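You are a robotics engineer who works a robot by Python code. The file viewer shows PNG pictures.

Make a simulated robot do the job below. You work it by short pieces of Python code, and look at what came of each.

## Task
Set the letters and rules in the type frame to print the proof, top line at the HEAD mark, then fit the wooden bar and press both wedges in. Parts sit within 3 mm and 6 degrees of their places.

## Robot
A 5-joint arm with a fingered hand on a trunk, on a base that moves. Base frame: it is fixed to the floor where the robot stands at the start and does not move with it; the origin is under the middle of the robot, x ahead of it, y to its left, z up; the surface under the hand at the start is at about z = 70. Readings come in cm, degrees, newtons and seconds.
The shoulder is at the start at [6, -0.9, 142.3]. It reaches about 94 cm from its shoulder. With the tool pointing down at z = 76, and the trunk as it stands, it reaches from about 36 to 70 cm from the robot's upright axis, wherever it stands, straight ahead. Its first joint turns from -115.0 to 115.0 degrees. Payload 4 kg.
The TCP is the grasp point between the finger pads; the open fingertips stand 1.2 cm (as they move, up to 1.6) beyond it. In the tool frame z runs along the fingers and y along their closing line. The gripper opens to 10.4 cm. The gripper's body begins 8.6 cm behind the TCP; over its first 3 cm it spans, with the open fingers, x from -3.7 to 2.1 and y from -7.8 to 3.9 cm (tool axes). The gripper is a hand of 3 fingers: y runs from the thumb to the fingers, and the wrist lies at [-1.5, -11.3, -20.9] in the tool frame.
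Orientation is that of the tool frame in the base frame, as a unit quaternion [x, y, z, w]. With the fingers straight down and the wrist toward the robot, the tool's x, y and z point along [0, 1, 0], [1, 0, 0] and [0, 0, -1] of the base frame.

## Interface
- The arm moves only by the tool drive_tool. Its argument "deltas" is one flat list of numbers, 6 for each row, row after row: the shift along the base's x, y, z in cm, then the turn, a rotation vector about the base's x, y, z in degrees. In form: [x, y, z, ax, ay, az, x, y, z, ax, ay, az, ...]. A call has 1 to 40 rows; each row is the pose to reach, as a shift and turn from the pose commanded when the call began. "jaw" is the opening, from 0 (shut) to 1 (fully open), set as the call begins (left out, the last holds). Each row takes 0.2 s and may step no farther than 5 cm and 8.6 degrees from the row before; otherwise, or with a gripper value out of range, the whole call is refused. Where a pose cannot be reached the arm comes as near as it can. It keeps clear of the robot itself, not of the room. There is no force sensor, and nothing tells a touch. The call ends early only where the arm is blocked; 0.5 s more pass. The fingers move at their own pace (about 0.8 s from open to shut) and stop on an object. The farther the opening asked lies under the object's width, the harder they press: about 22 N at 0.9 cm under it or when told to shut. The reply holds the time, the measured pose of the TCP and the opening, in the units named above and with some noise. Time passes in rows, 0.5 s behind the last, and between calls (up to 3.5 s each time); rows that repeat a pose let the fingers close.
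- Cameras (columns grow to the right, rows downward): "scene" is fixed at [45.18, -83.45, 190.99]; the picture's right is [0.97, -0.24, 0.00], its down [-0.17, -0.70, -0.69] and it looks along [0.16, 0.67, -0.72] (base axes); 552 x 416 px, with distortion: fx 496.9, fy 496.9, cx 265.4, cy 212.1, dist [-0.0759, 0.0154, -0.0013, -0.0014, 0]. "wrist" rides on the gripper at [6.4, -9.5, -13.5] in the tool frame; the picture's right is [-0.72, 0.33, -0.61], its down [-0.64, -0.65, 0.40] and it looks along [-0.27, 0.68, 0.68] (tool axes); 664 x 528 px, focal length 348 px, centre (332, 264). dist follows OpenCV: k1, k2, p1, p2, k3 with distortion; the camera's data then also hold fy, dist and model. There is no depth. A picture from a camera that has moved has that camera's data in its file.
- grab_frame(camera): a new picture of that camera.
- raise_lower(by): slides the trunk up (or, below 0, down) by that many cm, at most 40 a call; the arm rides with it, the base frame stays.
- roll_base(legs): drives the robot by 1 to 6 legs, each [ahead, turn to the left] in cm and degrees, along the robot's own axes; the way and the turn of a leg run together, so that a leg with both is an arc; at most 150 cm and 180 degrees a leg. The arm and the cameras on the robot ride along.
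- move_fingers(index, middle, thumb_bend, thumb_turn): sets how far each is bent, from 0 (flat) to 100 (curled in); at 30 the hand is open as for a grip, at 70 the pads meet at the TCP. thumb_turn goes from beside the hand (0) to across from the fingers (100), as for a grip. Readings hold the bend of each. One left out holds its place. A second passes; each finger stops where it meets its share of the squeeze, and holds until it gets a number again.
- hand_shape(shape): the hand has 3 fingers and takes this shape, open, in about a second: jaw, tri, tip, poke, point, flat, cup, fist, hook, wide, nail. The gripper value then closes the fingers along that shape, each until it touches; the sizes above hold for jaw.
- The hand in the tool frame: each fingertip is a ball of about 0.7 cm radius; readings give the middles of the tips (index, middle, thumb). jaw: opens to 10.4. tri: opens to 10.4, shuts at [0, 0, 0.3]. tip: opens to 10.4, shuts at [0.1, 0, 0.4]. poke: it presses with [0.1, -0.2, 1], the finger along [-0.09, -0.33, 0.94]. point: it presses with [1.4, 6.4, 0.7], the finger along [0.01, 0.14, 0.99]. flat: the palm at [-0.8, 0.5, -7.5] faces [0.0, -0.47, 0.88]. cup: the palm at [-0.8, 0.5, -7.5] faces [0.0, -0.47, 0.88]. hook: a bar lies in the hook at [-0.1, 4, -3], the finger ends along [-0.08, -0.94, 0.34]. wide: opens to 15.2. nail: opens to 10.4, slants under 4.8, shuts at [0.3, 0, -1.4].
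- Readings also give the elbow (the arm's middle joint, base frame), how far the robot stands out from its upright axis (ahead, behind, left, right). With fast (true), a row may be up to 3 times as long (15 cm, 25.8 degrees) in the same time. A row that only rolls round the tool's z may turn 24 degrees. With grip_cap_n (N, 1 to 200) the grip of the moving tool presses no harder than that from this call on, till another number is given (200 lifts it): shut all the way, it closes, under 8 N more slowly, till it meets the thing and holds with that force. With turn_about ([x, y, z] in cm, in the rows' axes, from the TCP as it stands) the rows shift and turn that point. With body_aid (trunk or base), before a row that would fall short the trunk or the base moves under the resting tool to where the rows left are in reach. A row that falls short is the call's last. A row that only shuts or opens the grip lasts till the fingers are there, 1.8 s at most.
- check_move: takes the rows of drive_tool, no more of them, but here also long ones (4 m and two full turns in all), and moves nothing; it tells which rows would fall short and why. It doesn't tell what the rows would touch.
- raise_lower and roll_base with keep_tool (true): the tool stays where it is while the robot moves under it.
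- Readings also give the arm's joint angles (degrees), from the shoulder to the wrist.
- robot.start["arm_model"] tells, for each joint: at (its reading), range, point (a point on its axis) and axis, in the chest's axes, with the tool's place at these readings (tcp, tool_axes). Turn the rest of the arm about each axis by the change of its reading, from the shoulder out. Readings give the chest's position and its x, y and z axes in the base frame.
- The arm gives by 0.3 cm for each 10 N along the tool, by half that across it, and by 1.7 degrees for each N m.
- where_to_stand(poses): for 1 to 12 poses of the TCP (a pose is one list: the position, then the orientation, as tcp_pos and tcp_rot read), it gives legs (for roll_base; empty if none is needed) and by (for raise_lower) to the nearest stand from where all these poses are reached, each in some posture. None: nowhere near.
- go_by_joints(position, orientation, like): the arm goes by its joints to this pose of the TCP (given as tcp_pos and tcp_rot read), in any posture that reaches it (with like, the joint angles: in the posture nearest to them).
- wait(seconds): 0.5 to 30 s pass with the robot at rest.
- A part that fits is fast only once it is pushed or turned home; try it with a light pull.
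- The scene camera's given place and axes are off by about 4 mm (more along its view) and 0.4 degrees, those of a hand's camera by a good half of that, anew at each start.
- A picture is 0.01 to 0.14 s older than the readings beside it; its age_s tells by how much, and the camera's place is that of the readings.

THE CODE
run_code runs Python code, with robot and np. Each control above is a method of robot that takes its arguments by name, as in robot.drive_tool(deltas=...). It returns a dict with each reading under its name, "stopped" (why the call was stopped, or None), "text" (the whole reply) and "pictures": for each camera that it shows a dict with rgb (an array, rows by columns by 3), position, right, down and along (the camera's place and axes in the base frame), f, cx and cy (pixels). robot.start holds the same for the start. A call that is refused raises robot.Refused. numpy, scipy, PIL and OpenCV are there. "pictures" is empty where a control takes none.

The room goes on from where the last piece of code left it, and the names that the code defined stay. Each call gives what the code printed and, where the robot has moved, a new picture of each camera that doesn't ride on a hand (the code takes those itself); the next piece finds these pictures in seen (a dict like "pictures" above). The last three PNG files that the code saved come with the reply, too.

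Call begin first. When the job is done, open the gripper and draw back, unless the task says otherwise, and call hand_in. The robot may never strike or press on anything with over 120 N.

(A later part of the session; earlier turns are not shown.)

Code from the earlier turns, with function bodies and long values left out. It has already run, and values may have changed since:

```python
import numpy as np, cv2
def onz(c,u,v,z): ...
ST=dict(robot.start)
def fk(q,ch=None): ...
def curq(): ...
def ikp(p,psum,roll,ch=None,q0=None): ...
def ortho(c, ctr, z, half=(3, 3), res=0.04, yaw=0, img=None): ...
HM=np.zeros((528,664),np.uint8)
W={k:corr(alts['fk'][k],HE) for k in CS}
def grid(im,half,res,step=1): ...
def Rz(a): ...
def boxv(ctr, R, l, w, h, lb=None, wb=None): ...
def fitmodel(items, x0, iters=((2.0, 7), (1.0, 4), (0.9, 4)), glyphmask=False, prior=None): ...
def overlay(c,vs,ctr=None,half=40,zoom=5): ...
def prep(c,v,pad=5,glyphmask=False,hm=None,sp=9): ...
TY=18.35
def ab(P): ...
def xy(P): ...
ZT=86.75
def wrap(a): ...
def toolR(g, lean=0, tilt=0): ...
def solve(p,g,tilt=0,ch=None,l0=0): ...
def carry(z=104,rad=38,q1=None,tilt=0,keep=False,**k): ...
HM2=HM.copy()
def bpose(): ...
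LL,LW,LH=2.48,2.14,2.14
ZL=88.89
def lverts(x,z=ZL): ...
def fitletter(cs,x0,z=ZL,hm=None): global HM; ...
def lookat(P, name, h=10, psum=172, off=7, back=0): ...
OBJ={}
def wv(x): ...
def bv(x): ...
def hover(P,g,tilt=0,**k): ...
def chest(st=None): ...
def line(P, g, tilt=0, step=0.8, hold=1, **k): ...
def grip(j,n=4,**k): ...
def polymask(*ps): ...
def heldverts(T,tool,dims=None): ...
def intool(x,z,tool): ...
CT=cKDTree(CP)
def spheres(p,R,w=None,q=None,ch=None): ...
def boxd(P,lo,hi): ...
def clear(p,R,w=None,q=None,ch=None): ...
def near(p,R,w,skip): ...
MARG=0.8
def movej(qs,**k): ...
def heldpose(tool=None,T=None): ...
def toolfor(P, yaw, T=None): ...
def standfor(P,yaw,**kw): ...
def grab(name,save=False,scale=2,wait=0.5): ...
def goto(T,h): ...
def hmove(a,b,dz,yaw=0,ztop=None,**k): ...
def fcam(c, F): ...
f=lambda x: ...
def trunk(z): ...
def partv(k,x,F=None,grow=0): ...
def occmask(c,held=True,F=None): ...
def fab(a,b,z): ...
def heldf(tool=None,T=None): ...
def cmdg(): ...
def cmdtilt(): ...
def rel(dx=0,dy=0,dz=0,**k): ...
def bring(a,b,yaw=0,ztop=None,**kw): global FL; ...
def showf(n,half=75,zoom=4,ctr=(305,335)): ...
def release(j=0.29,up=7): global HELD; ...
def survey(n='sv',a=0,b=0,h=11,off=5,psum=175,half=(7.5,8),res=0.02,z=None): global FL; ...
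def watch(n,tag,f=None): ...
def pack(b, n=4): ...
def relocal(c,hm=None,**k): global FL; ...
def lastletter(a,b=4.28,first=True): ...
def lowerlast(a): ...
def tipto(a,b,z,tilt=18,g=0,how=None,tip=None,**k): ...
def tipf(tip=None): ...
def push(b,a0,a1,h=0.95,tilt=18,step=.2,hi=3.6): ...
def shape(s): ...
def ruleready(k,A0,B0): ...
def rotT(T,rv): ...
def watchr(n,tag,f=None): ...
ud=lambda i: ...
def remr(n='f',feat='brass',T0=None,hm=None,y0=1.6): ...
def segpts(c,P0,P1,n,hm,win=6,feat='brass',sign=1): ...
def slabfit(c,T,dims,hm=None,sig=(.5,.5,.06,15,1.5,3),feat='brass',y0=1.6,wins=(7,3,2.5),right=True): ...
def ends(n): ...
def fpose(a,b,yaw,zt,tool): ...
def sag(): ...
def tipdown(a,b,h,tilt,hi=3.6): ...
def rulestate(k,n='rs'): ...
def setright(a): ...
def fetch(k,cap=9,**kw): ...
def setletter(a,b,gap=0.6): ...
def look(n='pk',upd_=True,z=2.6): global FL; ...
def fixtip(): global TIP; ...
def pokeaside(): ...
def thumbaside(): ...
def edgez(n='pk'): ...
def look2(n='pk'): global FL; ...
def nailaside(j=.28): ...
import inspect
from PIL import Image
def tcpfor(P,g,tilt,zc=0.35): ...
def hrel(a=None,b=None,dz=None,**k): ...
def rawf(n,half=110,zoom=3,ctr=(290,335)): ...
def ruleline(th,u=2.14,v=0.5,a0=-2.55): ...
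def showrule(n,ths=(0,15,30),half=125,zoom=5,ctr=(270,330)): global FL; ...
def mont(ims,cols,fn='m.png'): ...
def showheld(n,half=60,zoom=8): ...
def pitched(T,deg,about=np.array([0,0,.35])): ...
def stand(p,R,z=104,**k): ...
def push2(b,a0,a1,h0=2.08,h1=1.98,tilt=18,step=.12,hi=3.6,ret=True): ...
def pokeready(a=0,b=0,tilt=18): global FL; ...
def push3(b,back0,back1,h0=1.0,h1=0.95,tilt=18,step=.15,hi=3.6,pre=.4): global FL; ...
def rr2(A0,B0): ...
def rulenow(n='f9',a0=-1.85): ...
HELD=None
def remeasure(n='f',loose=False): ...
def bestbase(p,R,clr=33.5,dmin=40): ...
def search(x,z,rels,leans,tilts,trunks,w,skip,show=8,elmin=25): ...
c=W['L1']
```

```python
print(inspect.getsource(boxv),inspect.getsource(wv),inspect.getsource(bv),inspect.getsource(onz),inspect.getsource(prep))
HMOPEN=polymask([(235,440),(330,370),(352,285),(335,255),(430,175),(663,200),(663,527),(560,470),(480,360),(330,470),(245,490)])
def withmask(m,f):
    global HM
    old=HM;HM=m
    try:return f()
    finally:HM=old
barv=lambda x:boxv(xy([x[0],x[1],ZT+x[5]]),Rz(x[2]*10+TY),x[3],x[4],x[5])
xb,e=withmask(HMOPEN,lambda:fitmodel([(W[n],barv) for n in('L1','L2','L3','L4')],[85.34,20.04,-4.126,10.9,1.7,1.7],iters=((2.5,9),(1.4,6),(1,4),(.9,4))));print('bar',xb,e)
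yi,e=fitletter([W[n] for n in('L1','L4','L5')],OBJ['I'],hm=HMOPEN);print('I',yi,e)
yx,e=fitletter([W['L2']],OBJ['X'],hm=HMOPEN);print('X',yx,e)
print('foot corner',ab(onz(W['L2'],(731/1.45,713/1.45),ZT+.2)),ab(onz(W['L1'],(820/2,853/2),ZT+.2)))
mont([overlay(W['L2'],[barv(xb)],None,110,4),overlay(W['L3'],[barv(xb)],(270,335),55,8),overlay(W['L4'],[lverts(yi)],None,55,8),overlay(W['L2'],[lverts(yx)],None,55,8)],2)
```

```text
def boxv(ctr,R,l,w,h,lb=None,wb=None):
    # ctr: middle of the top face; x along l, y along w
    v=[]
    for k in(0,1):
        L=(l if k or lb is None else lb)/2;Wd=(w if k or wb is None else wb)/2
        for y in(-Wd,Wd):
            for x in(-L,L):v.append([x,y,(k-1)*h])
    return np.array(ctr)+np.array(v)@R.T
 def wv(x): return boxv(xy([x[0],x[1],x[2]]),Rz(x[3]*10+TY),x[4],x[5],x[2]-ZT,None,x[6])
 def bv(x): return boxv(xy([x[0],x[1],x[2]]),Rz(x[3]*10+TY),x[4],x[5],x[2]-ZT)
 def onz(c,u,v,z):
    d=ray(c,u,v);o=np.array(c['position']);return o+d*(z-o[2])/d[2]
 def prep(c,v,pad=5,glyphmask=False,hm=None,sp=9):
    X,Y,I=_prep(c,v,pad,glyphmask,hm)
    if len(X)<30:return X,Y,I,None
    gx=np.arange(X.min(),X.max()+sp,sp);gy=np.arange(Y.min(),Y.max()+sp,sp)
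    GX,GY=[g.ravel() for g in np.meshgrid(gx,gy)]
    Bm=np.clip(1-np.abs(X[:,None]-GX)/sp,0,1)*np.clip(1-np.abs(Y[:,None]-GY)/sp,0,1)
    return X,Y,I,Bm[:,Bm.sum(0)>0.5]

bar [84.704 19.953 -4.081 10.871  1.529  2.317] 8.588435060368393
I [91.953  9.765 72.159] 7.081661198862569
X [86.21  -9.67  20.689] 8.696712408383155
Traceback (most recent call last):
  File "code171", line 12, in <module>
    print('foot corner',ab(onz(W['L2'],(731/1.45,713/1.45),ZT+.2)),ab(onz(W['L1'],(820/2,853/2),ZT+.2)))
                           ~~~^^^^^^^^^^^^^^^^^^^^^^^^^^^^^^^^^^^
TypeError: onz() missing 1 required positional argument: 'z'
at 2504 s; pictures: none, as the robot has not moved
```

```python
print('foot corner',ab(onz(W['L2'],731/1.45,713/1.45,ZT+.2)),ab(onz(W['L1'],820/2,853/2,ZT+.2)))
print('lip foot',ab(onz(W['L1'],130/2,132/2,ZT)),ab(onz(W['L1'],740/2,590/2,ZT)))
mont([overlay(W['L2'],[barv(xb)],None,110,4),overlay(W['L3'],[barv(xb)],(270,335),55,8),overlay(W['L4'],[lverts(yi)],None,55,8),overlay(W['L2'],[lverts(yx)],None,55,8)],2)
```

```text
foot corner [ 85.077 -12.729  86.95 ] [ 85.067 -12.825  86.95 ]
lip foot [96.714 30.23  86.75 ] [97.005 -4.949 86.75 ]
at 2504 s; pictures: m.png
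```

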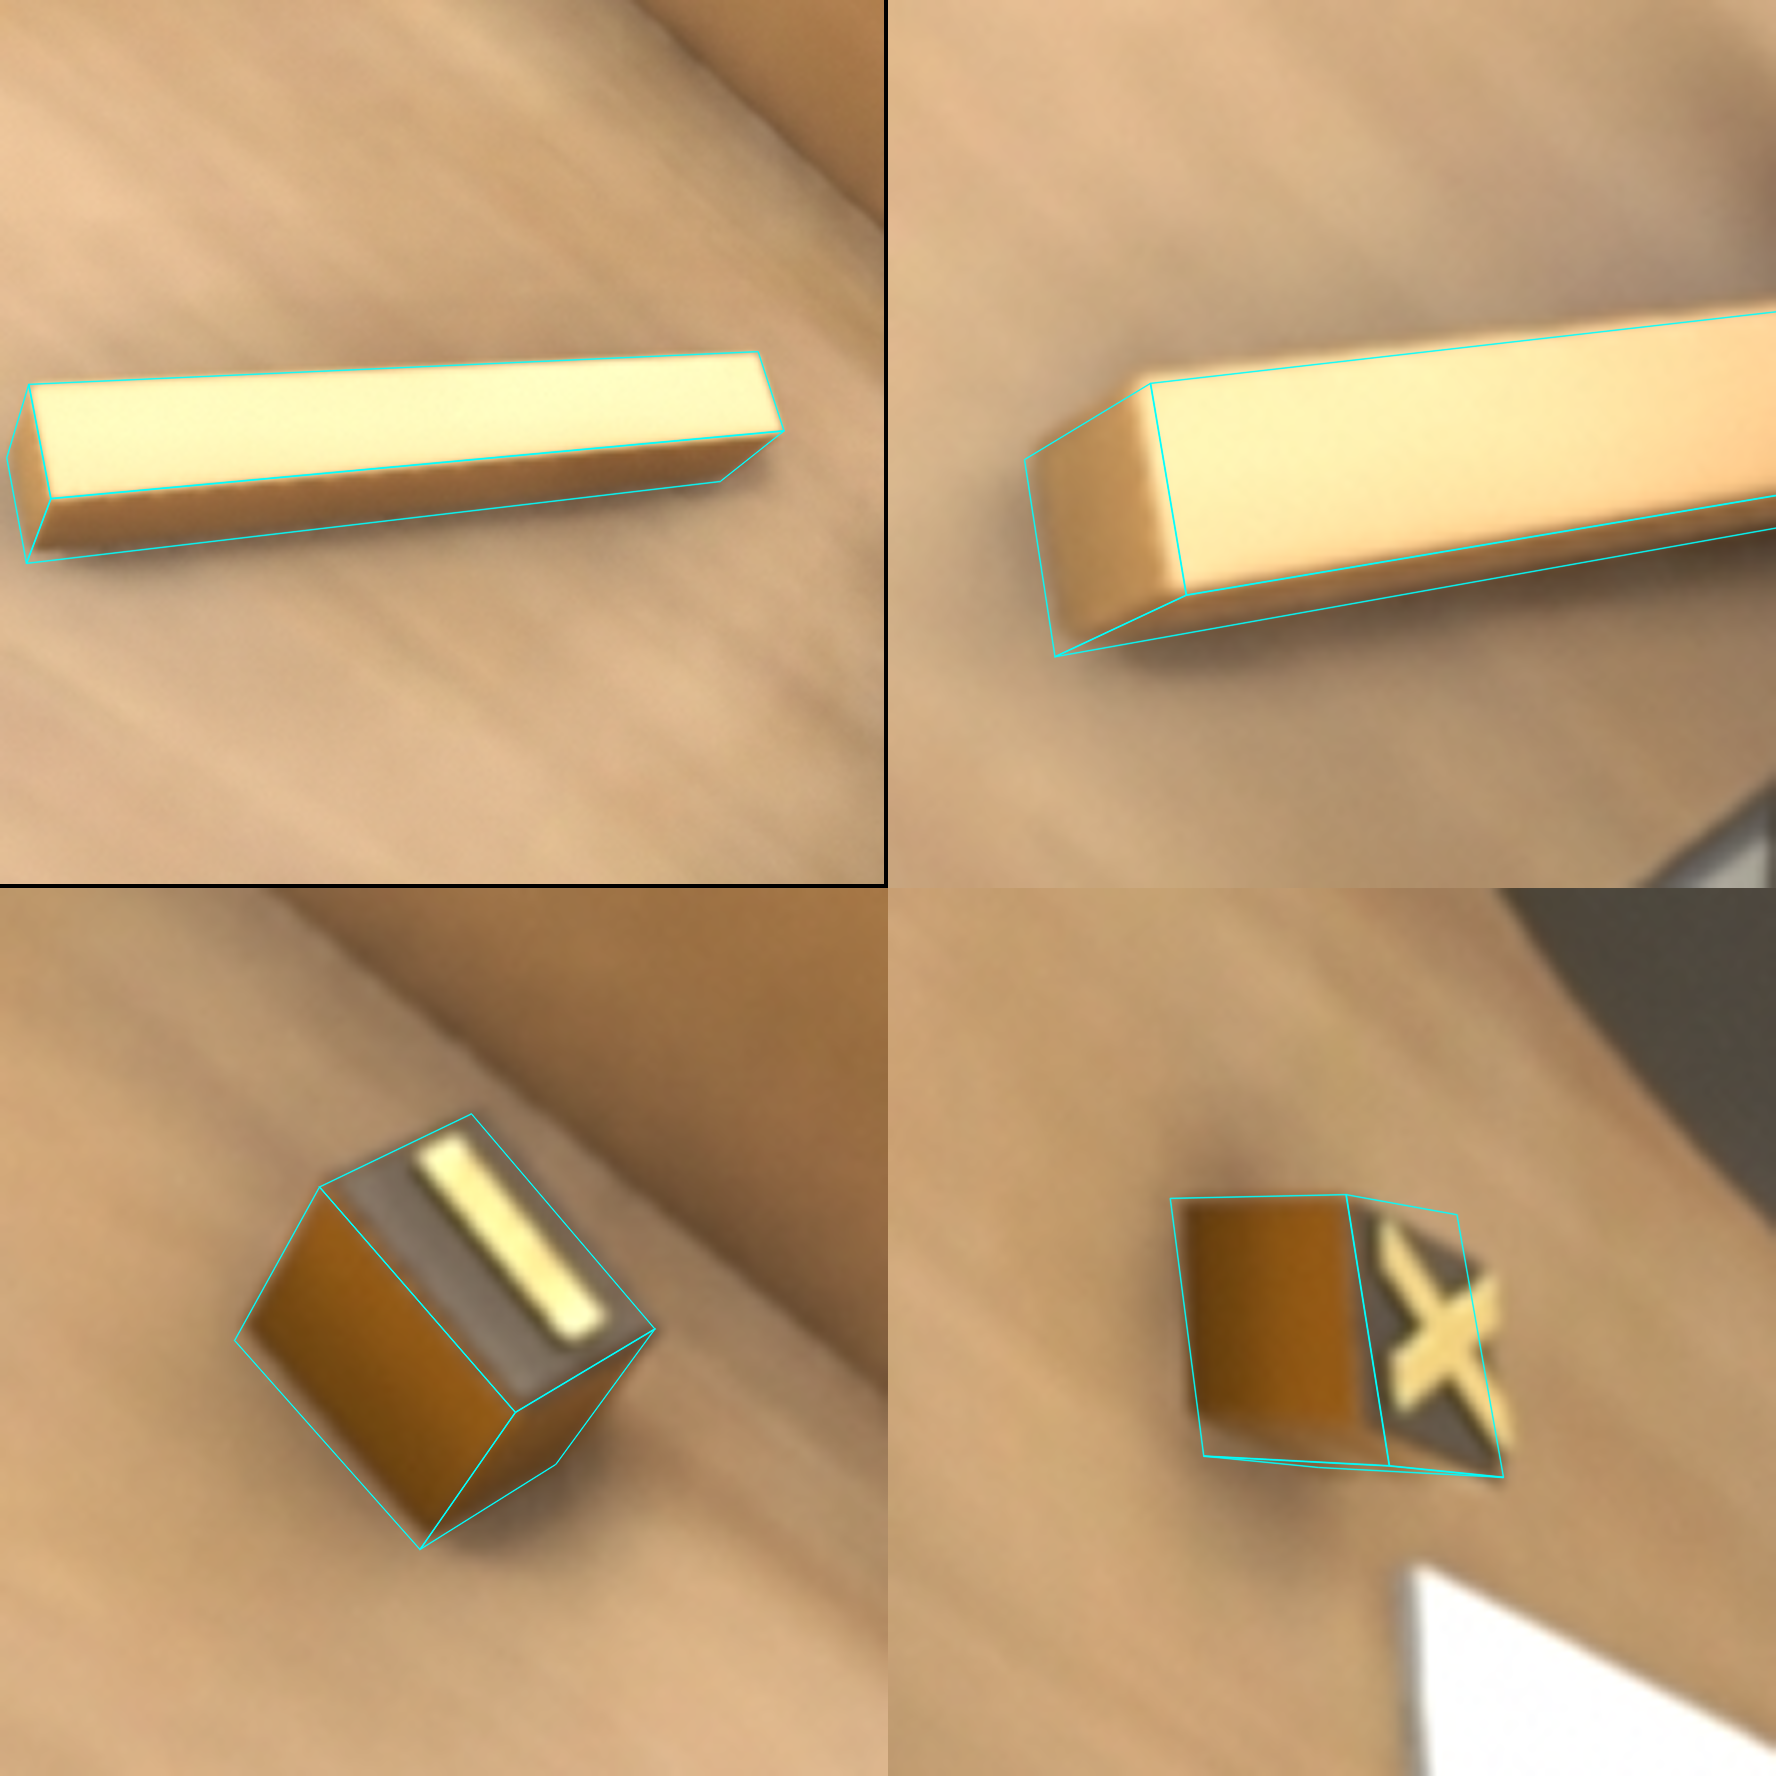

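```python
q,e=ikp(xy([82,-3.5,ZT+7]),128,-25);print(q,e,clear(*fk(q),q=q))
grip(.36,n=4)
movej([q]);c=grab('L6');print(ab(c['position']))
res_=[fitletter([c],[86.2,-9.7,y0],hm=HM2) for y0 in(-20,-5,10,25)];print(res_)
yx=min(res_,key=lambda r:r[1])[0]
mont([cv2.resize(c['rgb'],None,fx=1.45,fy=1.45,interpolation=cv2.INTER_CUBIC),overlay(c,[lverts(yx)],None,55,8)],2)
```

```text
[  9.846  61.717  71.71   -5.427 -25.   ] 1.6280579355608324e-14 {'card': 8.06, 'lip': 8.16}
[ 69.327   5.088 102.322]
[(array([ 85.041, -10.022, -51.968]), np.float64(6.3202923621041585)), (array([ 85.041, -10.022, -51.966]), np.float64(6.320260007145368)), (array([86.09 , -9.315, 19.582]), np.float64(5.738361350339716)), (array([85.818, -9.37 , 28.248]), np.float64(5.108607956092037))]
at 2510 s; pictures: scene, m.png
```

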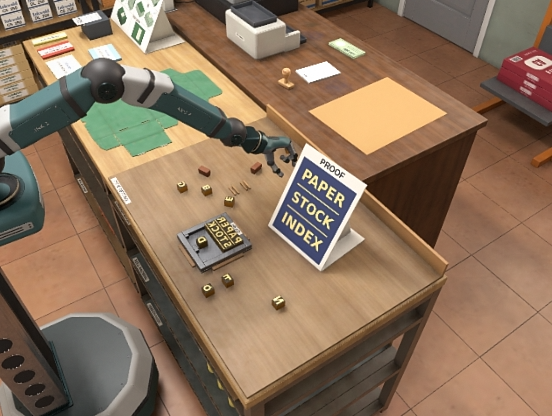

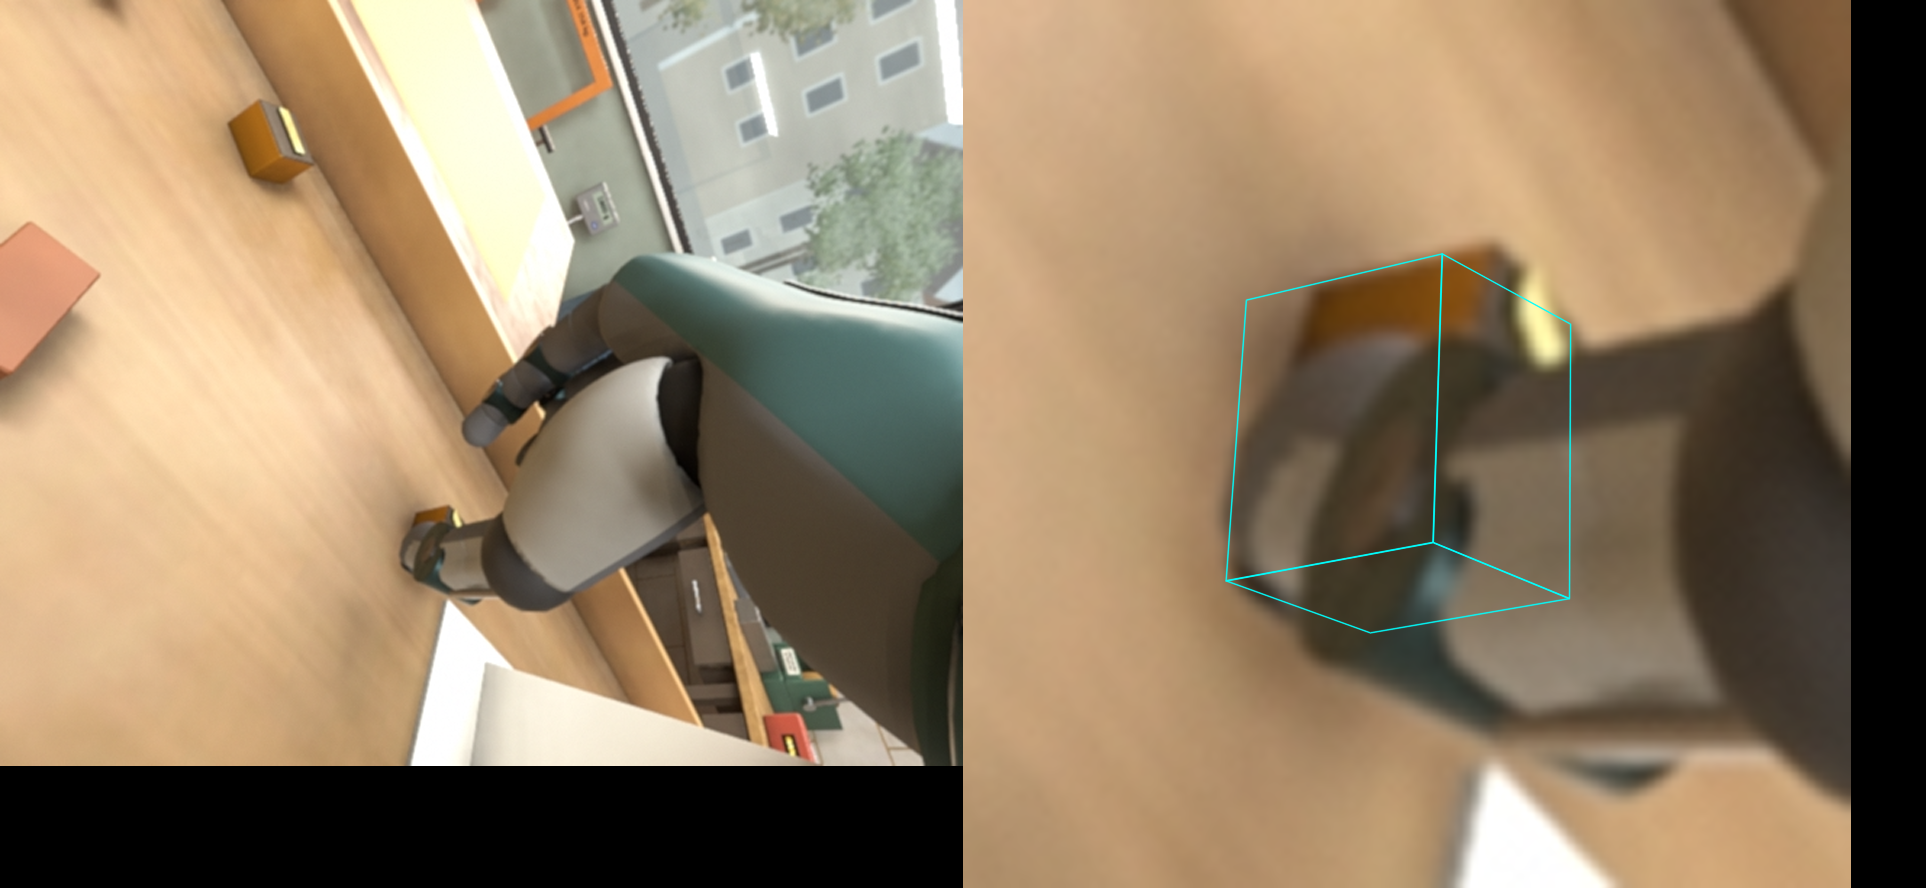

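```python
q,e=ikp(xy([84,-6.0,ZT+7]),135,-42);print(q,e,clear(*fk(q),q=q))
movej([q]);c=grab('L7');print(ab(c['position']))
mont([grid(ortho(W[n],xy([86,-9.7]),ZL,(4,4),0.01,TY).copy(),(4,4),0.01) for n in('L2','L7')]+[cv2.resize(c['rgb'],None,fx=1.2,fy=1.2,interpolation=cv2.INTER_CUBIC)],2)
```

```text
[ 10.524  68.17   55.126  11.704 -42.   ] 6.732693026686993e-11 {'card': 6.13, 'lip': 8.59}
[ 71.271   1.922 102.864]
at 2512 s; pictures: scene, m.png
```

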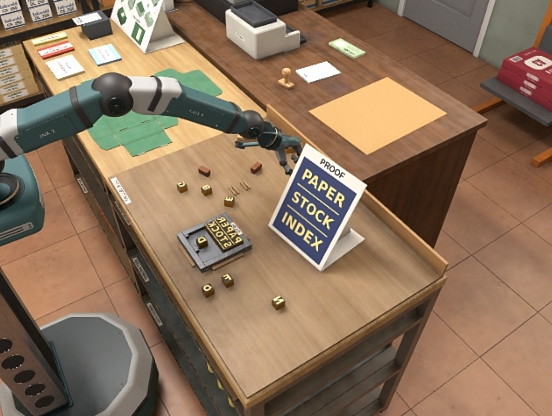

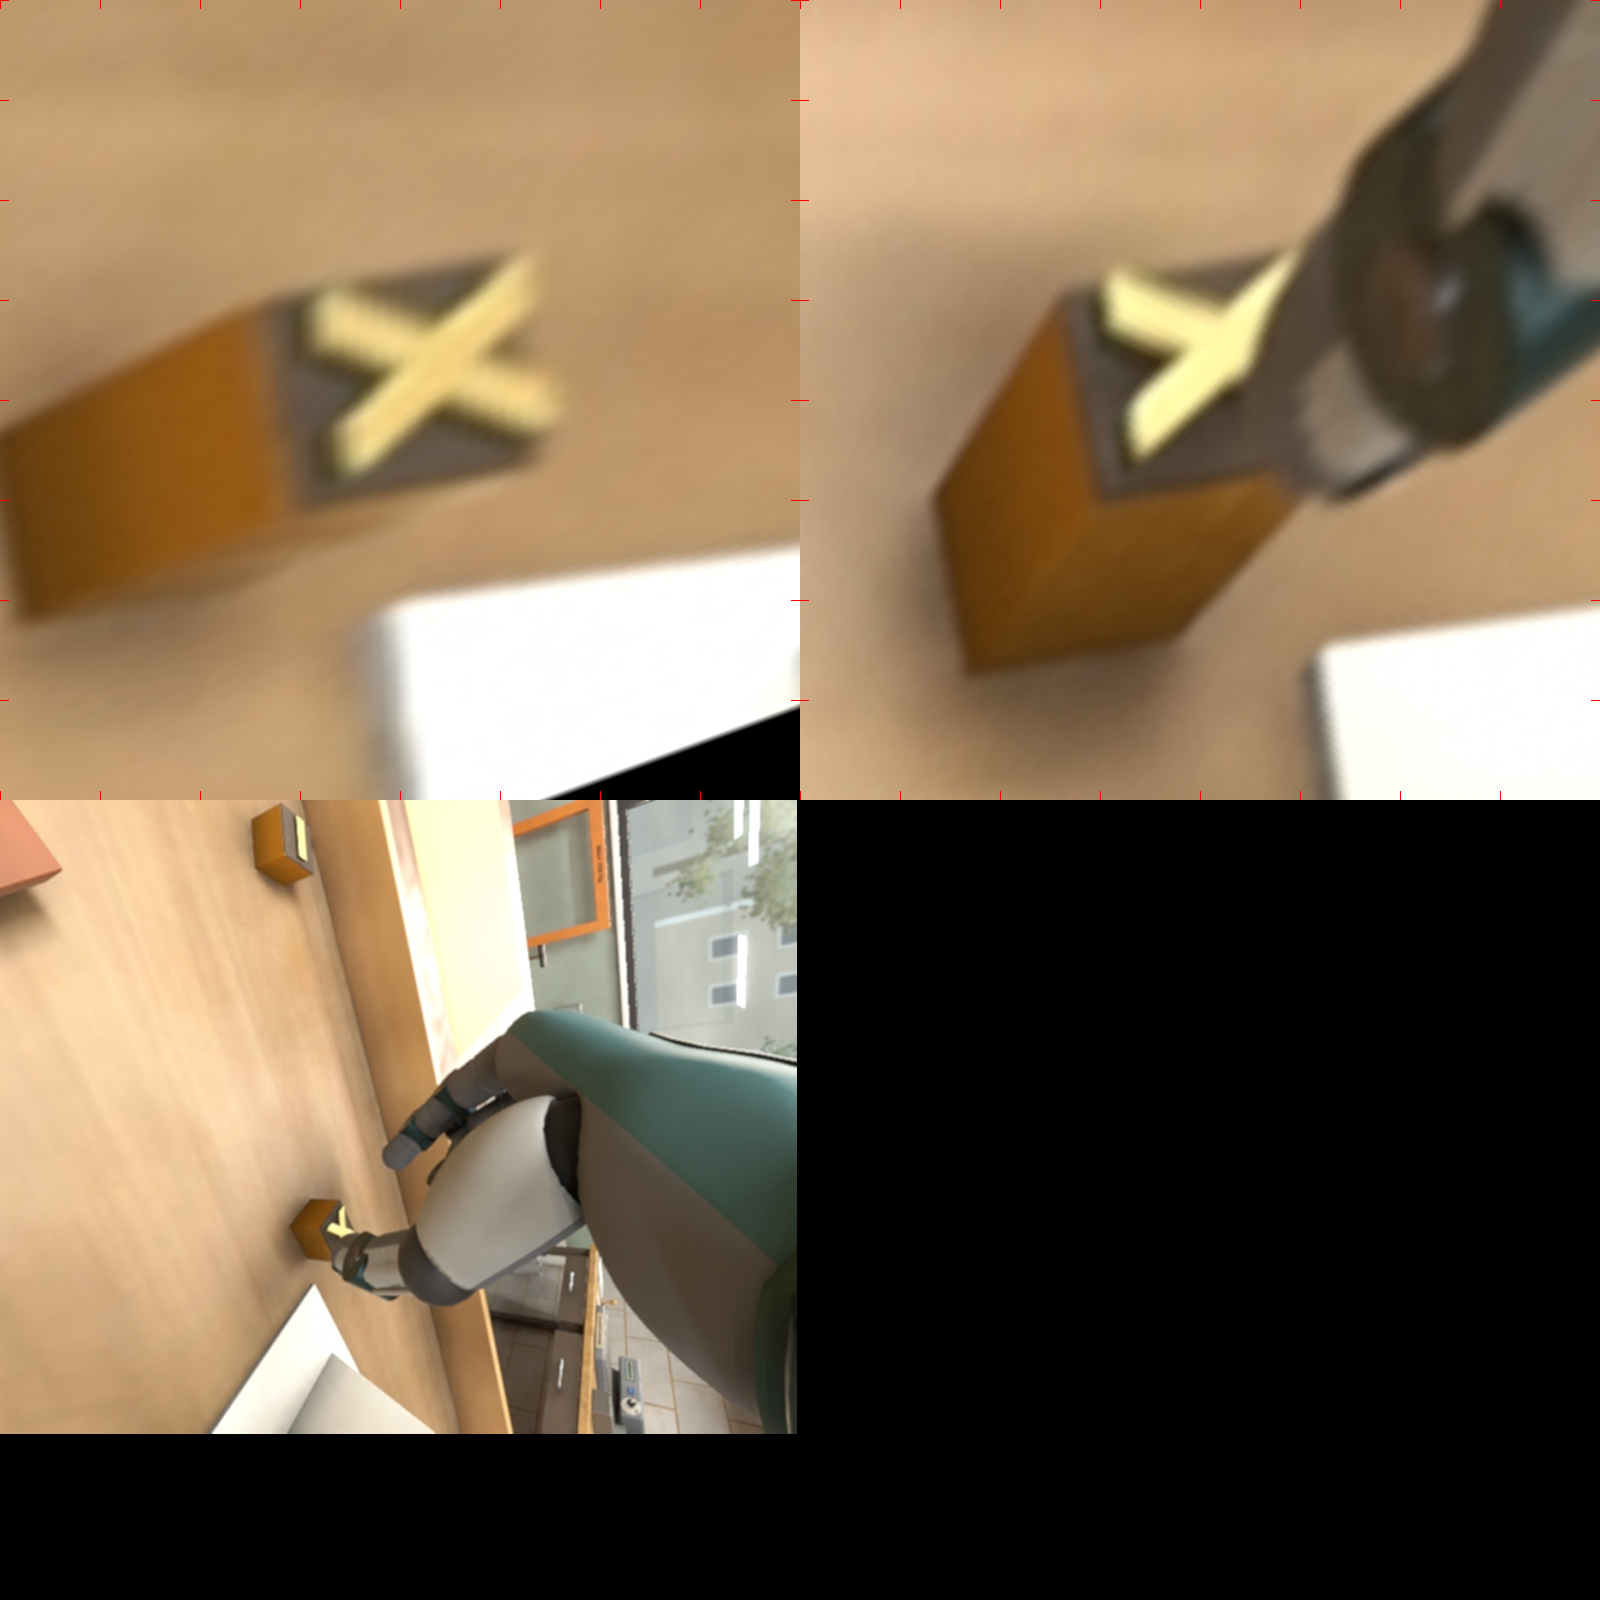

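```python
yx,e=fitletter([W['L7'],W['L2']],[86.27,-9.73,-79.2],hm=np.maximum(HM2,0));print(yx,e);OBJ['X']=yx
OBJ['I']=np.array([92.15,9.65,71.])
def clear(p,R,w=None,q=None,ch=None):
    P,r=spheres(p,R,w,q,ch)
    return dict(card=round(float((CT.query(P)[0]-r).min()-.2),2),lip=round(float((boxd(P,[96.5,-54.5,0],[98,31,93.2])-r).min()),2))
print(MARG)
print('X');search(OBJ['X'],ZL-.95,(90,),(-15,-20,-24,-28),(0,),(120,112),3.5,'X')
print('I');search(OBJ['I'],ZL-.8,(-90,),(8,14,20),(8,10),(120,112,106),3.3,'I')
mont([overlay(W['L7'],[lverts(yx)],None,55,8),overlay(W['L2'],[lverts(yx)],None,55,8)],2)
```

```text
[ 86.224  -9.75  -78.572] 6.352233653654943
0.8
X
90 11.4 -20 0 112 az -13 [3. 9.] -6 67.0 [  7.  70.  44.  24. -31.] {'card': 1.88, 'lip': 6.04} {}
90 11.4 -20 0 120 az -13 [3. 9.] -6 67.0 [  7.  80.  38.  20. -31.] {'card': 1.88, 'lip': 6.04} {}
90 11.4 -24 0 112 az -17 [ 3. 16.] -8 68.0 [  8.  74.  38.  25. -37.] {'card': 2.86, 'lip': 6.11} {}
90 11.4 -24 0 120 az -17 [ 3. 16.] -8 68.0 [  8.  85.  29.  23. -37.] {'card': 2.86, 'lip': 6.11} {}
90 11.4 -28 0 112 az -20 [ 3. 21.] 0 69.0 [ 21.  80.  28.  27. -41.] {'card': 3.85, 'lip': 6.17} {}
I
-90 -19.0 20 10 112 az -1 [3. 9.] -1 67.0 [ 0. 74. 43. 13. 26.] {'card': 14.56, 'lip': 1.25} {}
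-90 -19.0 20 10 106 az -1 [3. 9.] -1 67.0 [ 0. 68. 45. 17. 26.] {'card': 14.56, 'lip': 1.25} {}
-90 -19.0 20 10 120 az -1 [3. 9.] -1 67.0 [ 0. 85. 34. 11. 26.] {'card': 14.56, 'lip': 1.25} {}
at 2512 s; pictures: m.png
```

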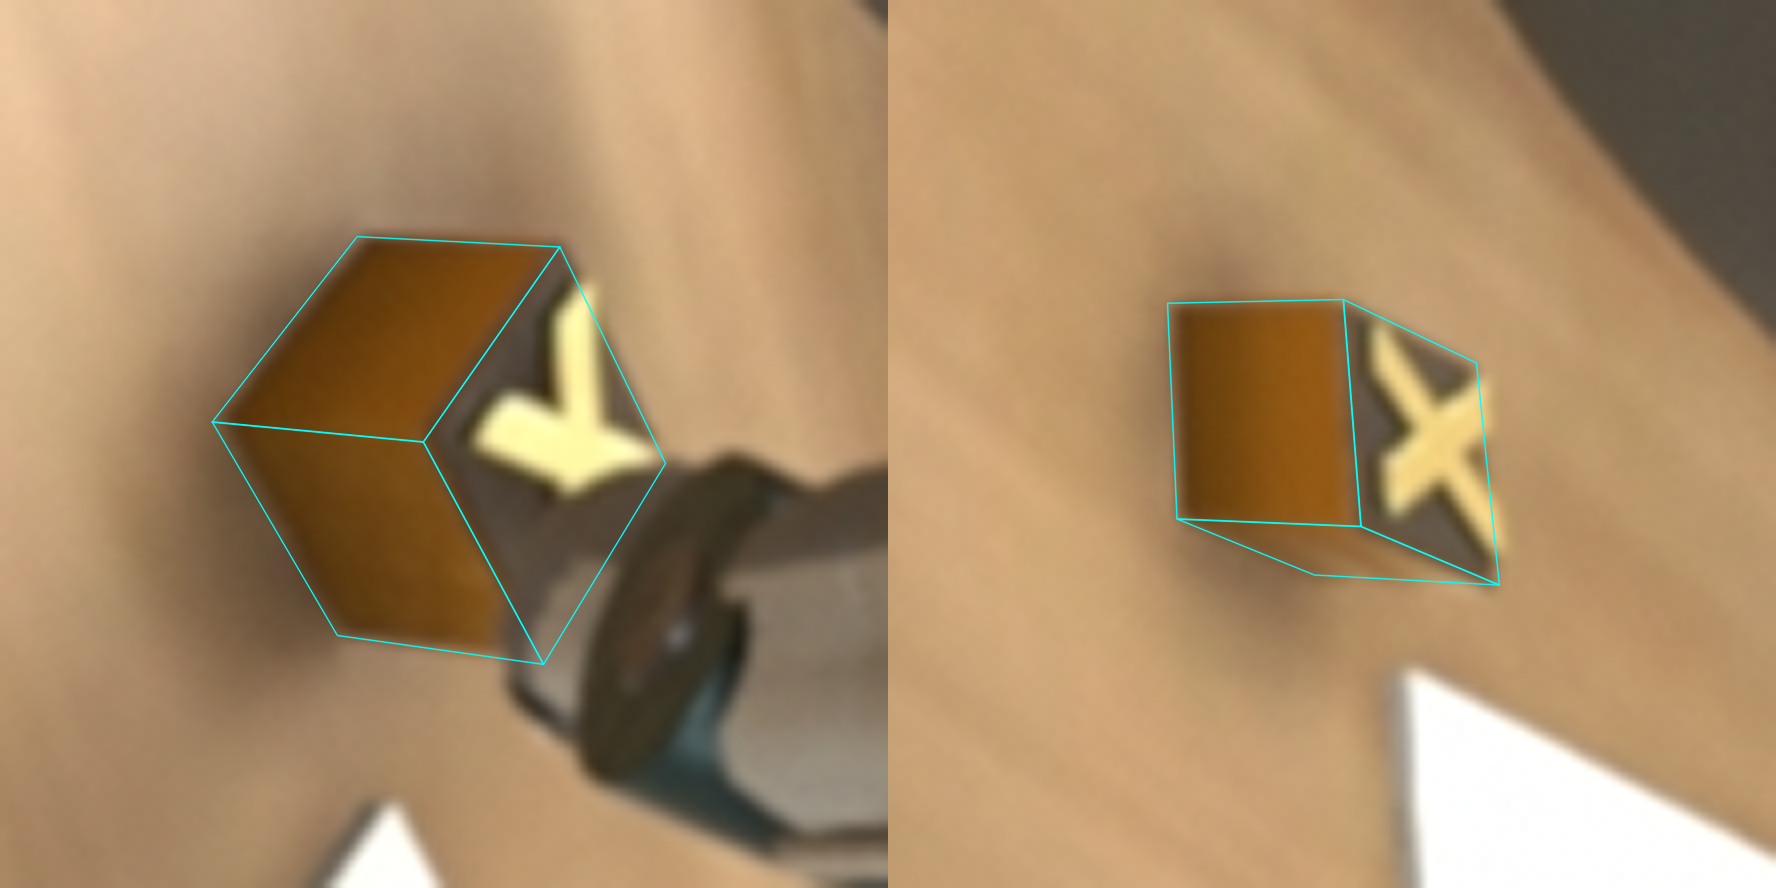

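```python
q,e=ikp(xy([78,2,ZT+14]),140,0);movej([q]);carry(104,47,q1=0);trunk(113)
for k,r_,tl,dp,w in(('X',90,0,.95,3.5),('I',-90,10,.8,3.3)):
    x=OBJ[k];g=wrap(x[2]+r_)
    for dz in(0,4,7,12):
        P=tcpfor([x[0],x[1],ZL-dp+dz],g,tl);q,l,e=solve(xy(P),g,tl);print(k,dz,np.round(q),round(l,1),round(e,3),clear(*fk(q),w=w,q=q))
```

```text
trunk 112.95 [-2.55, 12.65, 112.97] None
X 0 [ 13.  78.  32.  28. -34.] -22.3 0.0 {'card': 2.44, 'lip': 6.08}
X 4 [ 13.  74.  33.  31. -34.] -22.3 0.0 {'card': 1.77, 'lip': 6.51}
X 7 [ 13.  71.  33.  33. -34.] -22.3 0.0 {'card': 1.6, 'lip': 7.3}
X 12 [ 13.  69.  29.  39. -34.] -22.3 0.0 {'card': 1.85, 'lip': 9.67}
I 0 [ 2. 80. 32. 19. 22.] 16.8 0.0 {'card': 15.41, 'lip': 1.18}
I 4 [ 2. 75. 34. 21. 22.] 16.8 0.0 {'card': 15.26, 'lip': 1.37}
I 7 [ 2. 72. 35. 23. 22.] 16.8 0.0 {'card': 15.45, 'lip': 2.47}
I 12 [ 2. 69. 34. 28. 22.] 16.8 0.0 {'card': 16.06, 'lip': 6.91}
at 2521 s; pictures: scene
```

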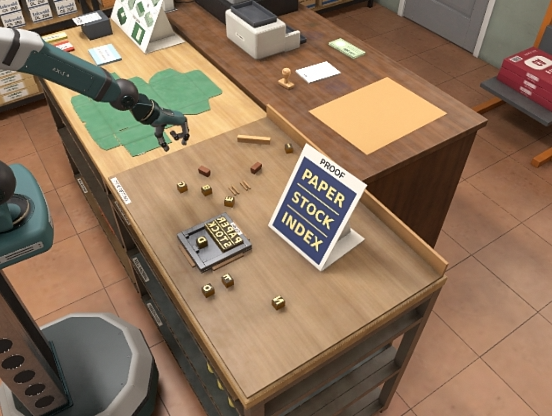

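```python
def approach2(k,rel,tilt=0,extra=1.2,depth=.95,h=4,via=(),hm=None):
    x=OBJ[k];g=wrap(x[2]+rel);w=(LL if rel%180==0 else LW)+extra
    for v in via:hover(v,g,tilt,jaw=w/10.4)
    l=hover(tcpfor([x[0],x[1],ZL+h],g,tilt),g,tilt,jaw=w/10.4)
    c=grab('ap');y,e=fitletter([c],x,hm=HM2 if hm is None else hm);print('seen',k,y,'moved',y-x,'fit',round(e,1),'lean',round(l,1));OBJ[k]=y
    assert np.linalg.norm((y-x)[:2])<1.2 and abs(y[2]-x[2])<8 and e<14
    return dict(k=k,rel=rel,tilt=tilt,w=w,depth=depth)
A_=approach2('I',-90,10,extra=1.15,depth=.8,h=4,via=[[88,9.6,99]])
c=W['ap'];lipv=boxv(xy([97.25,9,93.2]),Rz(TY),1.5,16,93.2-ZT)
mont([overlay(c,[lverts(OBJ['I']),lipv],(310,320),120,4),overlay(c,[lverts(OBJ['I'])],None,60,8)],2)
```

```text
seen I [91.865  9.696 71.735] moved [-0.285  0.046  0.735] fit 5.2 lean 16.8
at 2527 s; pictures: scene, m.png
```

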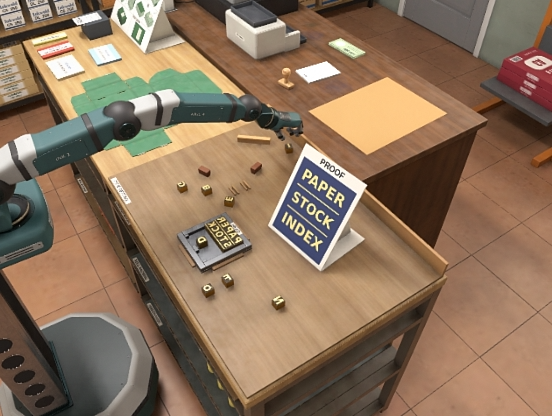

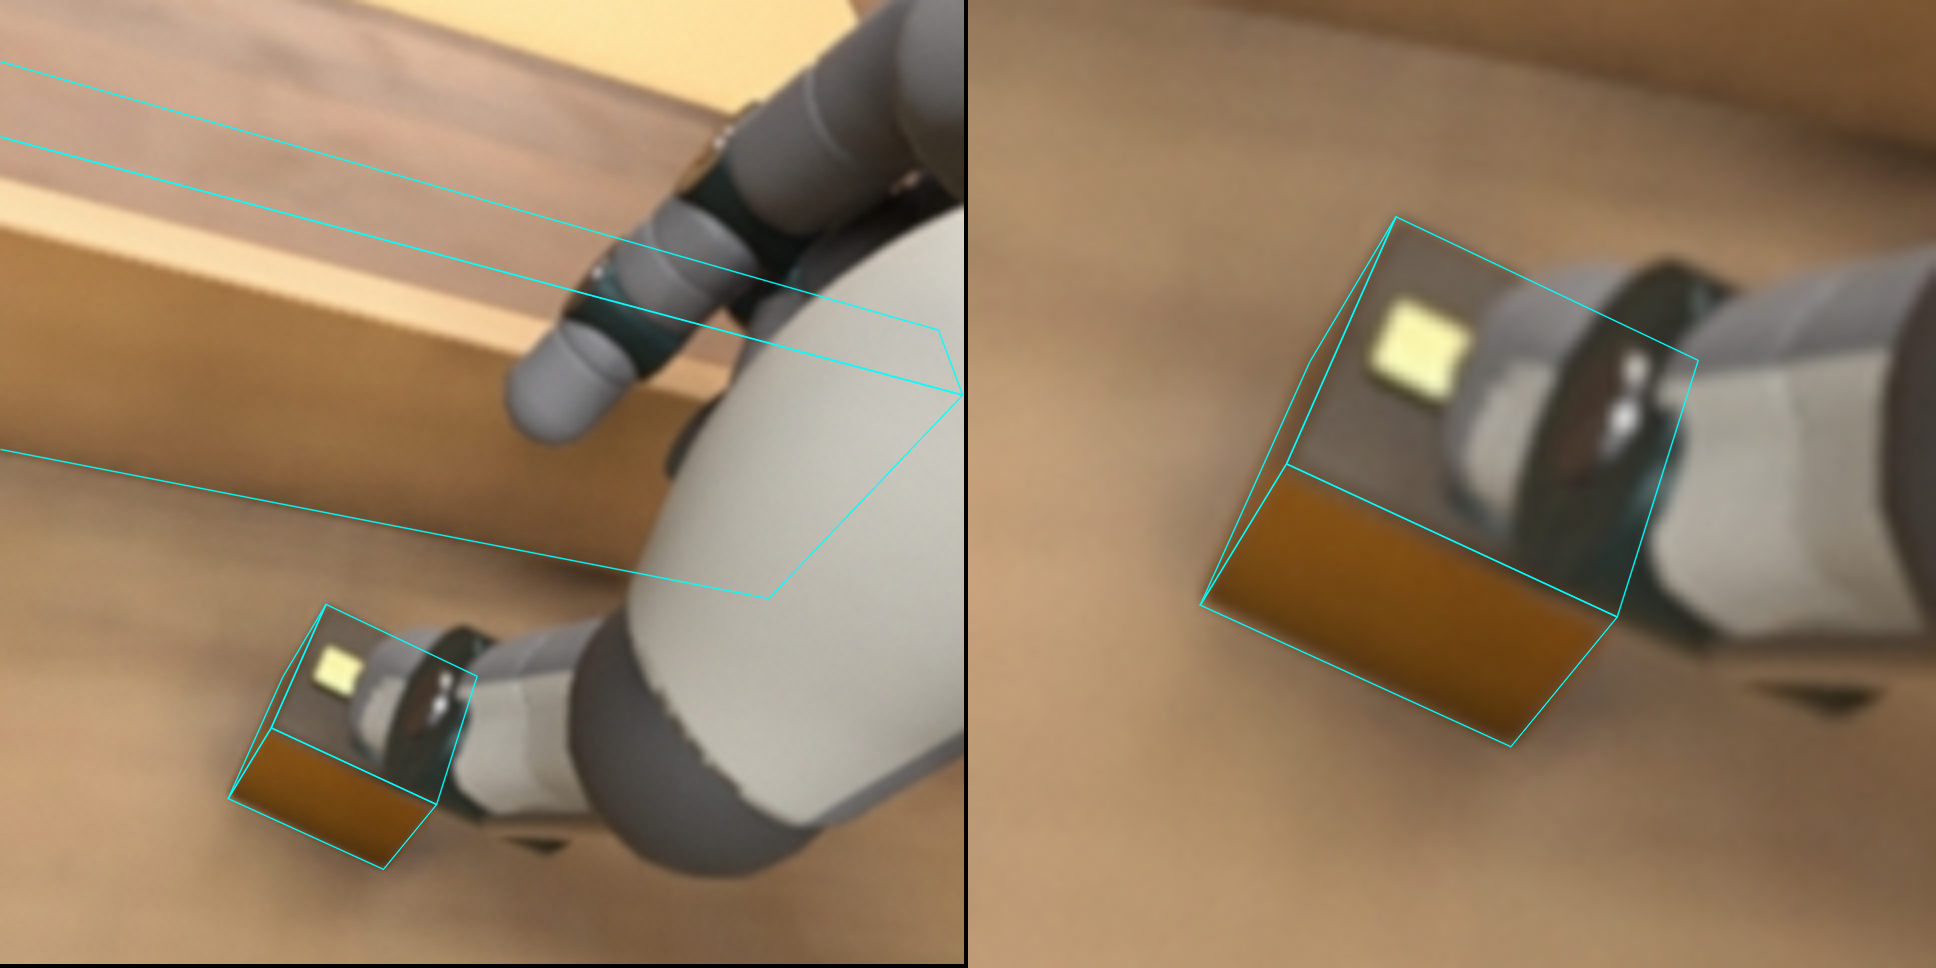

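```python
def grasp2(A,cap=9,lift=4,back=0):
    global HELD
    k,rel_,tilt=A['k'],A['rel'],A['tilt'];y=OBJ[k];g=wrap(y[2]+rel_)
    P=tcpfor([y[0],y[1],ZL-A['depth']],g,tilt);up=np.array([0,0,1.])
    line(P+up*2.2,g,tilt,step=.8);line(P+up*.8,g,tilt,step=.4);print('sag',sag());l=line(P,g,tilt,step=.3);c=grab('g0');print('sag',sag())
    Ta=intool(y,ZL,c['tool']);ims=[overlay(c,[heldverts(Ta,c['tool'])],(318,335),55,6)]
    r=grip(0,n=7,grip_cap_n=cap);c=grab('g1');ims.append(overlay(c,[heldverts(Ta,c['tool'])],(318,335),55,6))
    line(P+up*1.2,g,tilt,step=.3);line(P+up*lift-[back,0,0],g,tilt);c=grab('g2');ims.append(overlay(c,[heldverts(Ta,c['tool'])],(318,335),55,6))
    print('lean',round(l,1),'width',r['grip_width'],ST['grip_width'],ST['fingertips'])
    HELD=dict(k=k,rel=rel_,tilt=tilt,lean=l,T=Ta,w=A['w']);assert ST['grip_width']>1.3
    return ims
mont(grasp2(A_,back=1.5),2)
```

```text
sag [0.09  0.112 0.228]
sag [ 0.013 -0.035  0.222]
lean 16.0 width 2.07 2.08 [[0.02, 1.56, 0.3], [-0.77, -0.29, -5.78], [0.02, -1.65, 0.2]]
at 2536 s; pictures: scene, m.png
```

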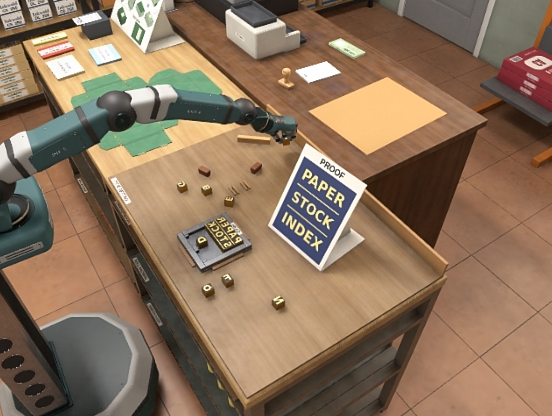

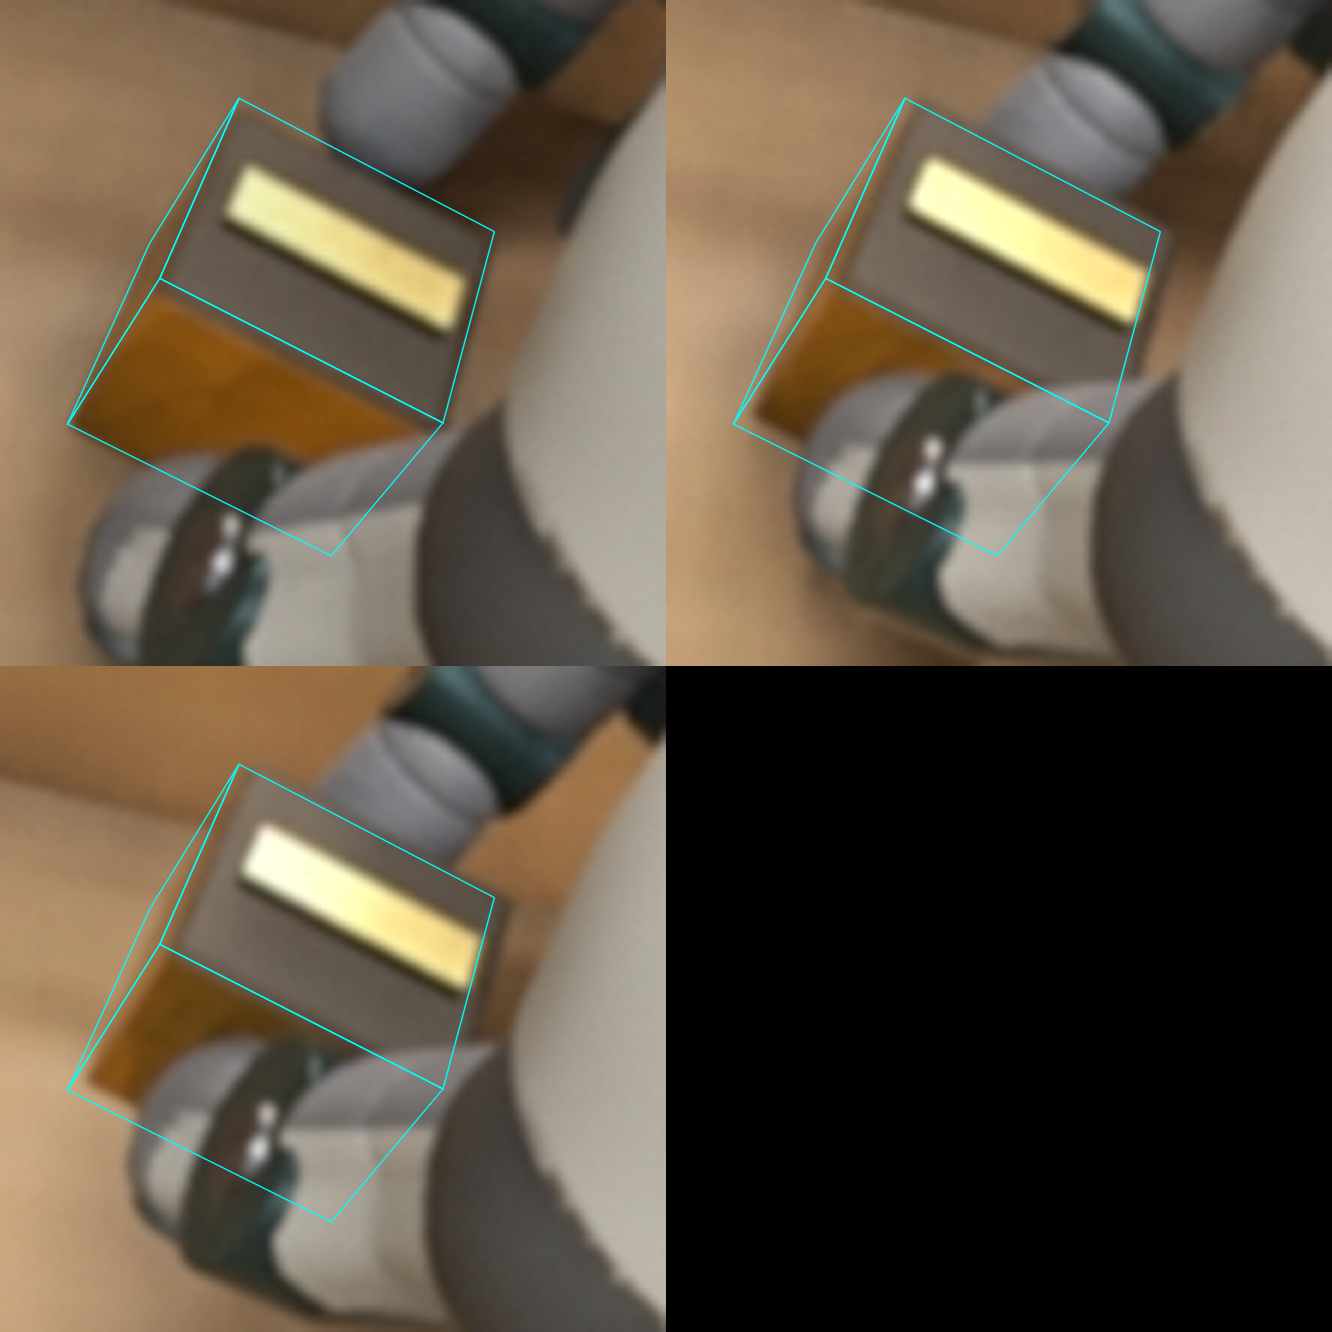

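```python
def putdown2(A_,B_,yaw,**kw):
    global HELD
    k=HELD['k'];tilt=HELD['tilt'];print('stand',np.round(standfor([A_,B_,ZL],yaw,**kw),2),bpose())
    P,g=toolfor([A_,B_,ZL+0.03],yaw);up=np.array([0,0,1.]);nr=near(xy(P),toolR(g,HELD['lean'],tilt),HELD['w'],k);print('near',nr);assert not nr
    hover([P[0],P[1],102],g,tilt);hover(P+up*3,g,tilt)
    l=line(P+up*.7,g,tilt);line(P,g,tilt,step=.15);print('lean',round(l,1),HELD['lean'],'pose',heldpose(),sag());assert heldpose()[4]<4
    c=grab('p0');ims=[showheld('p0',55,6)]
    grip((HELD['w']-.2)/10.4,n=5);line(P+up*3,g,tilt,step=.5);line(P+up*6,g,tilt,step=1.5);c=grab('p1')
    y,e=fitletter([c],[A_,B_,yaw],hm=HM2);OBJ[k]=y;print('left at',y,round(e,1));HELD=None
    return ims+[overlay(c,[lverts(y)],None,55,6)]
rel(dx=-4,dz=4,step=1.2)
mont(putdown2(45,3,30),2)
```

```text
stand [-0.24 42.95] [  1.505  49.04  -89.62 ]
near {}
lean 16.4 16.008473259534917 pose [45.     3.    88.92  30.     0.378] [ 0.063 -0.033  0.047]
left at [45.231  2.719 28.917] 5.2
at 2562 s; pictures: scene, m.png
```

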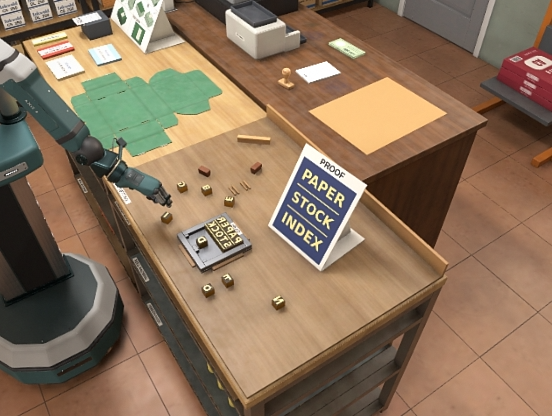

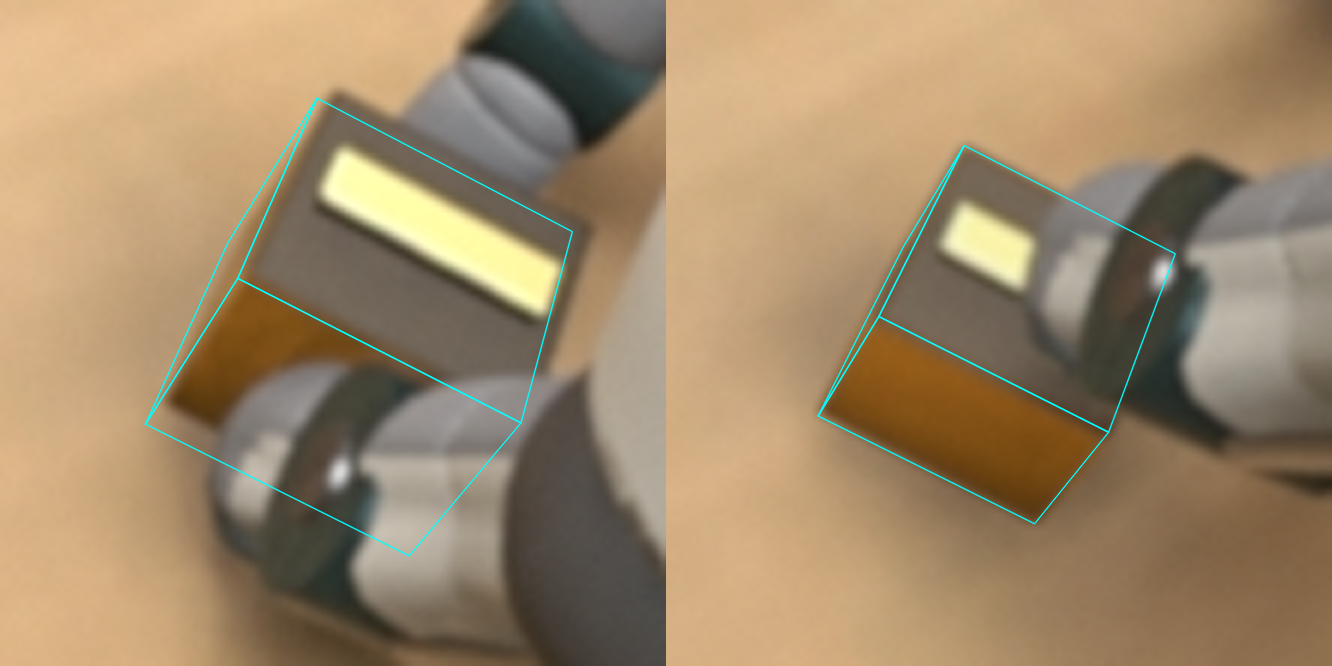

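```python
x=OBJ['E1'];P=tcpfor([x[0],x[1],ZL-.95],x[2],0);q,l,e=solve(xy(P),x[2],0);print(np.round(q),l,e,near(*fk(q),3.8,'E1'),clear(*fk(q),q=q))
assert e<.02 and q[2]>25
rel(dz=6,step=2)
A_=approach2('E1',0,0,extra=1.3,depth=.95,h=6,via=[[x[0]-3,x[1]+3,101]])
ims=grasp2(A_)
rel(dz=4,step=1.2)
ims+=putdown2(45,12,-25)
mont(ims,3)
```

```text
[-52.  64.  59.  20.  12.] 7.302756489900399 5.880305932068342e-11 {} {'card': 10.53, 'lip': 30.01}
seen E1 [ 63.317  -1.2   -45.807] moved [-0.041 -0.064  0.924] fit 8.7 lean 7.3
sag [-0.077  0.052  0.045]
sag [-0.118 -0.091  0.061]
lean 6.6 width 2.18 2.18 [[0.1, 1.8, 0.37], [-0.9, -0.27, -5.72], [-0.06, -1.94, 0.22]]
stand [ 0.09 41.91] [  -5.58    30.887 -105.077]
near {}
lean 6.5 6.593323998648418 pose [ 45.     12.     88.92  -25.      0.053] [0.069 0.071 0.015]
left at [ 45.061  12.315 -24.542] 5.6
at 2599 s; pictures: scene, m.png
```

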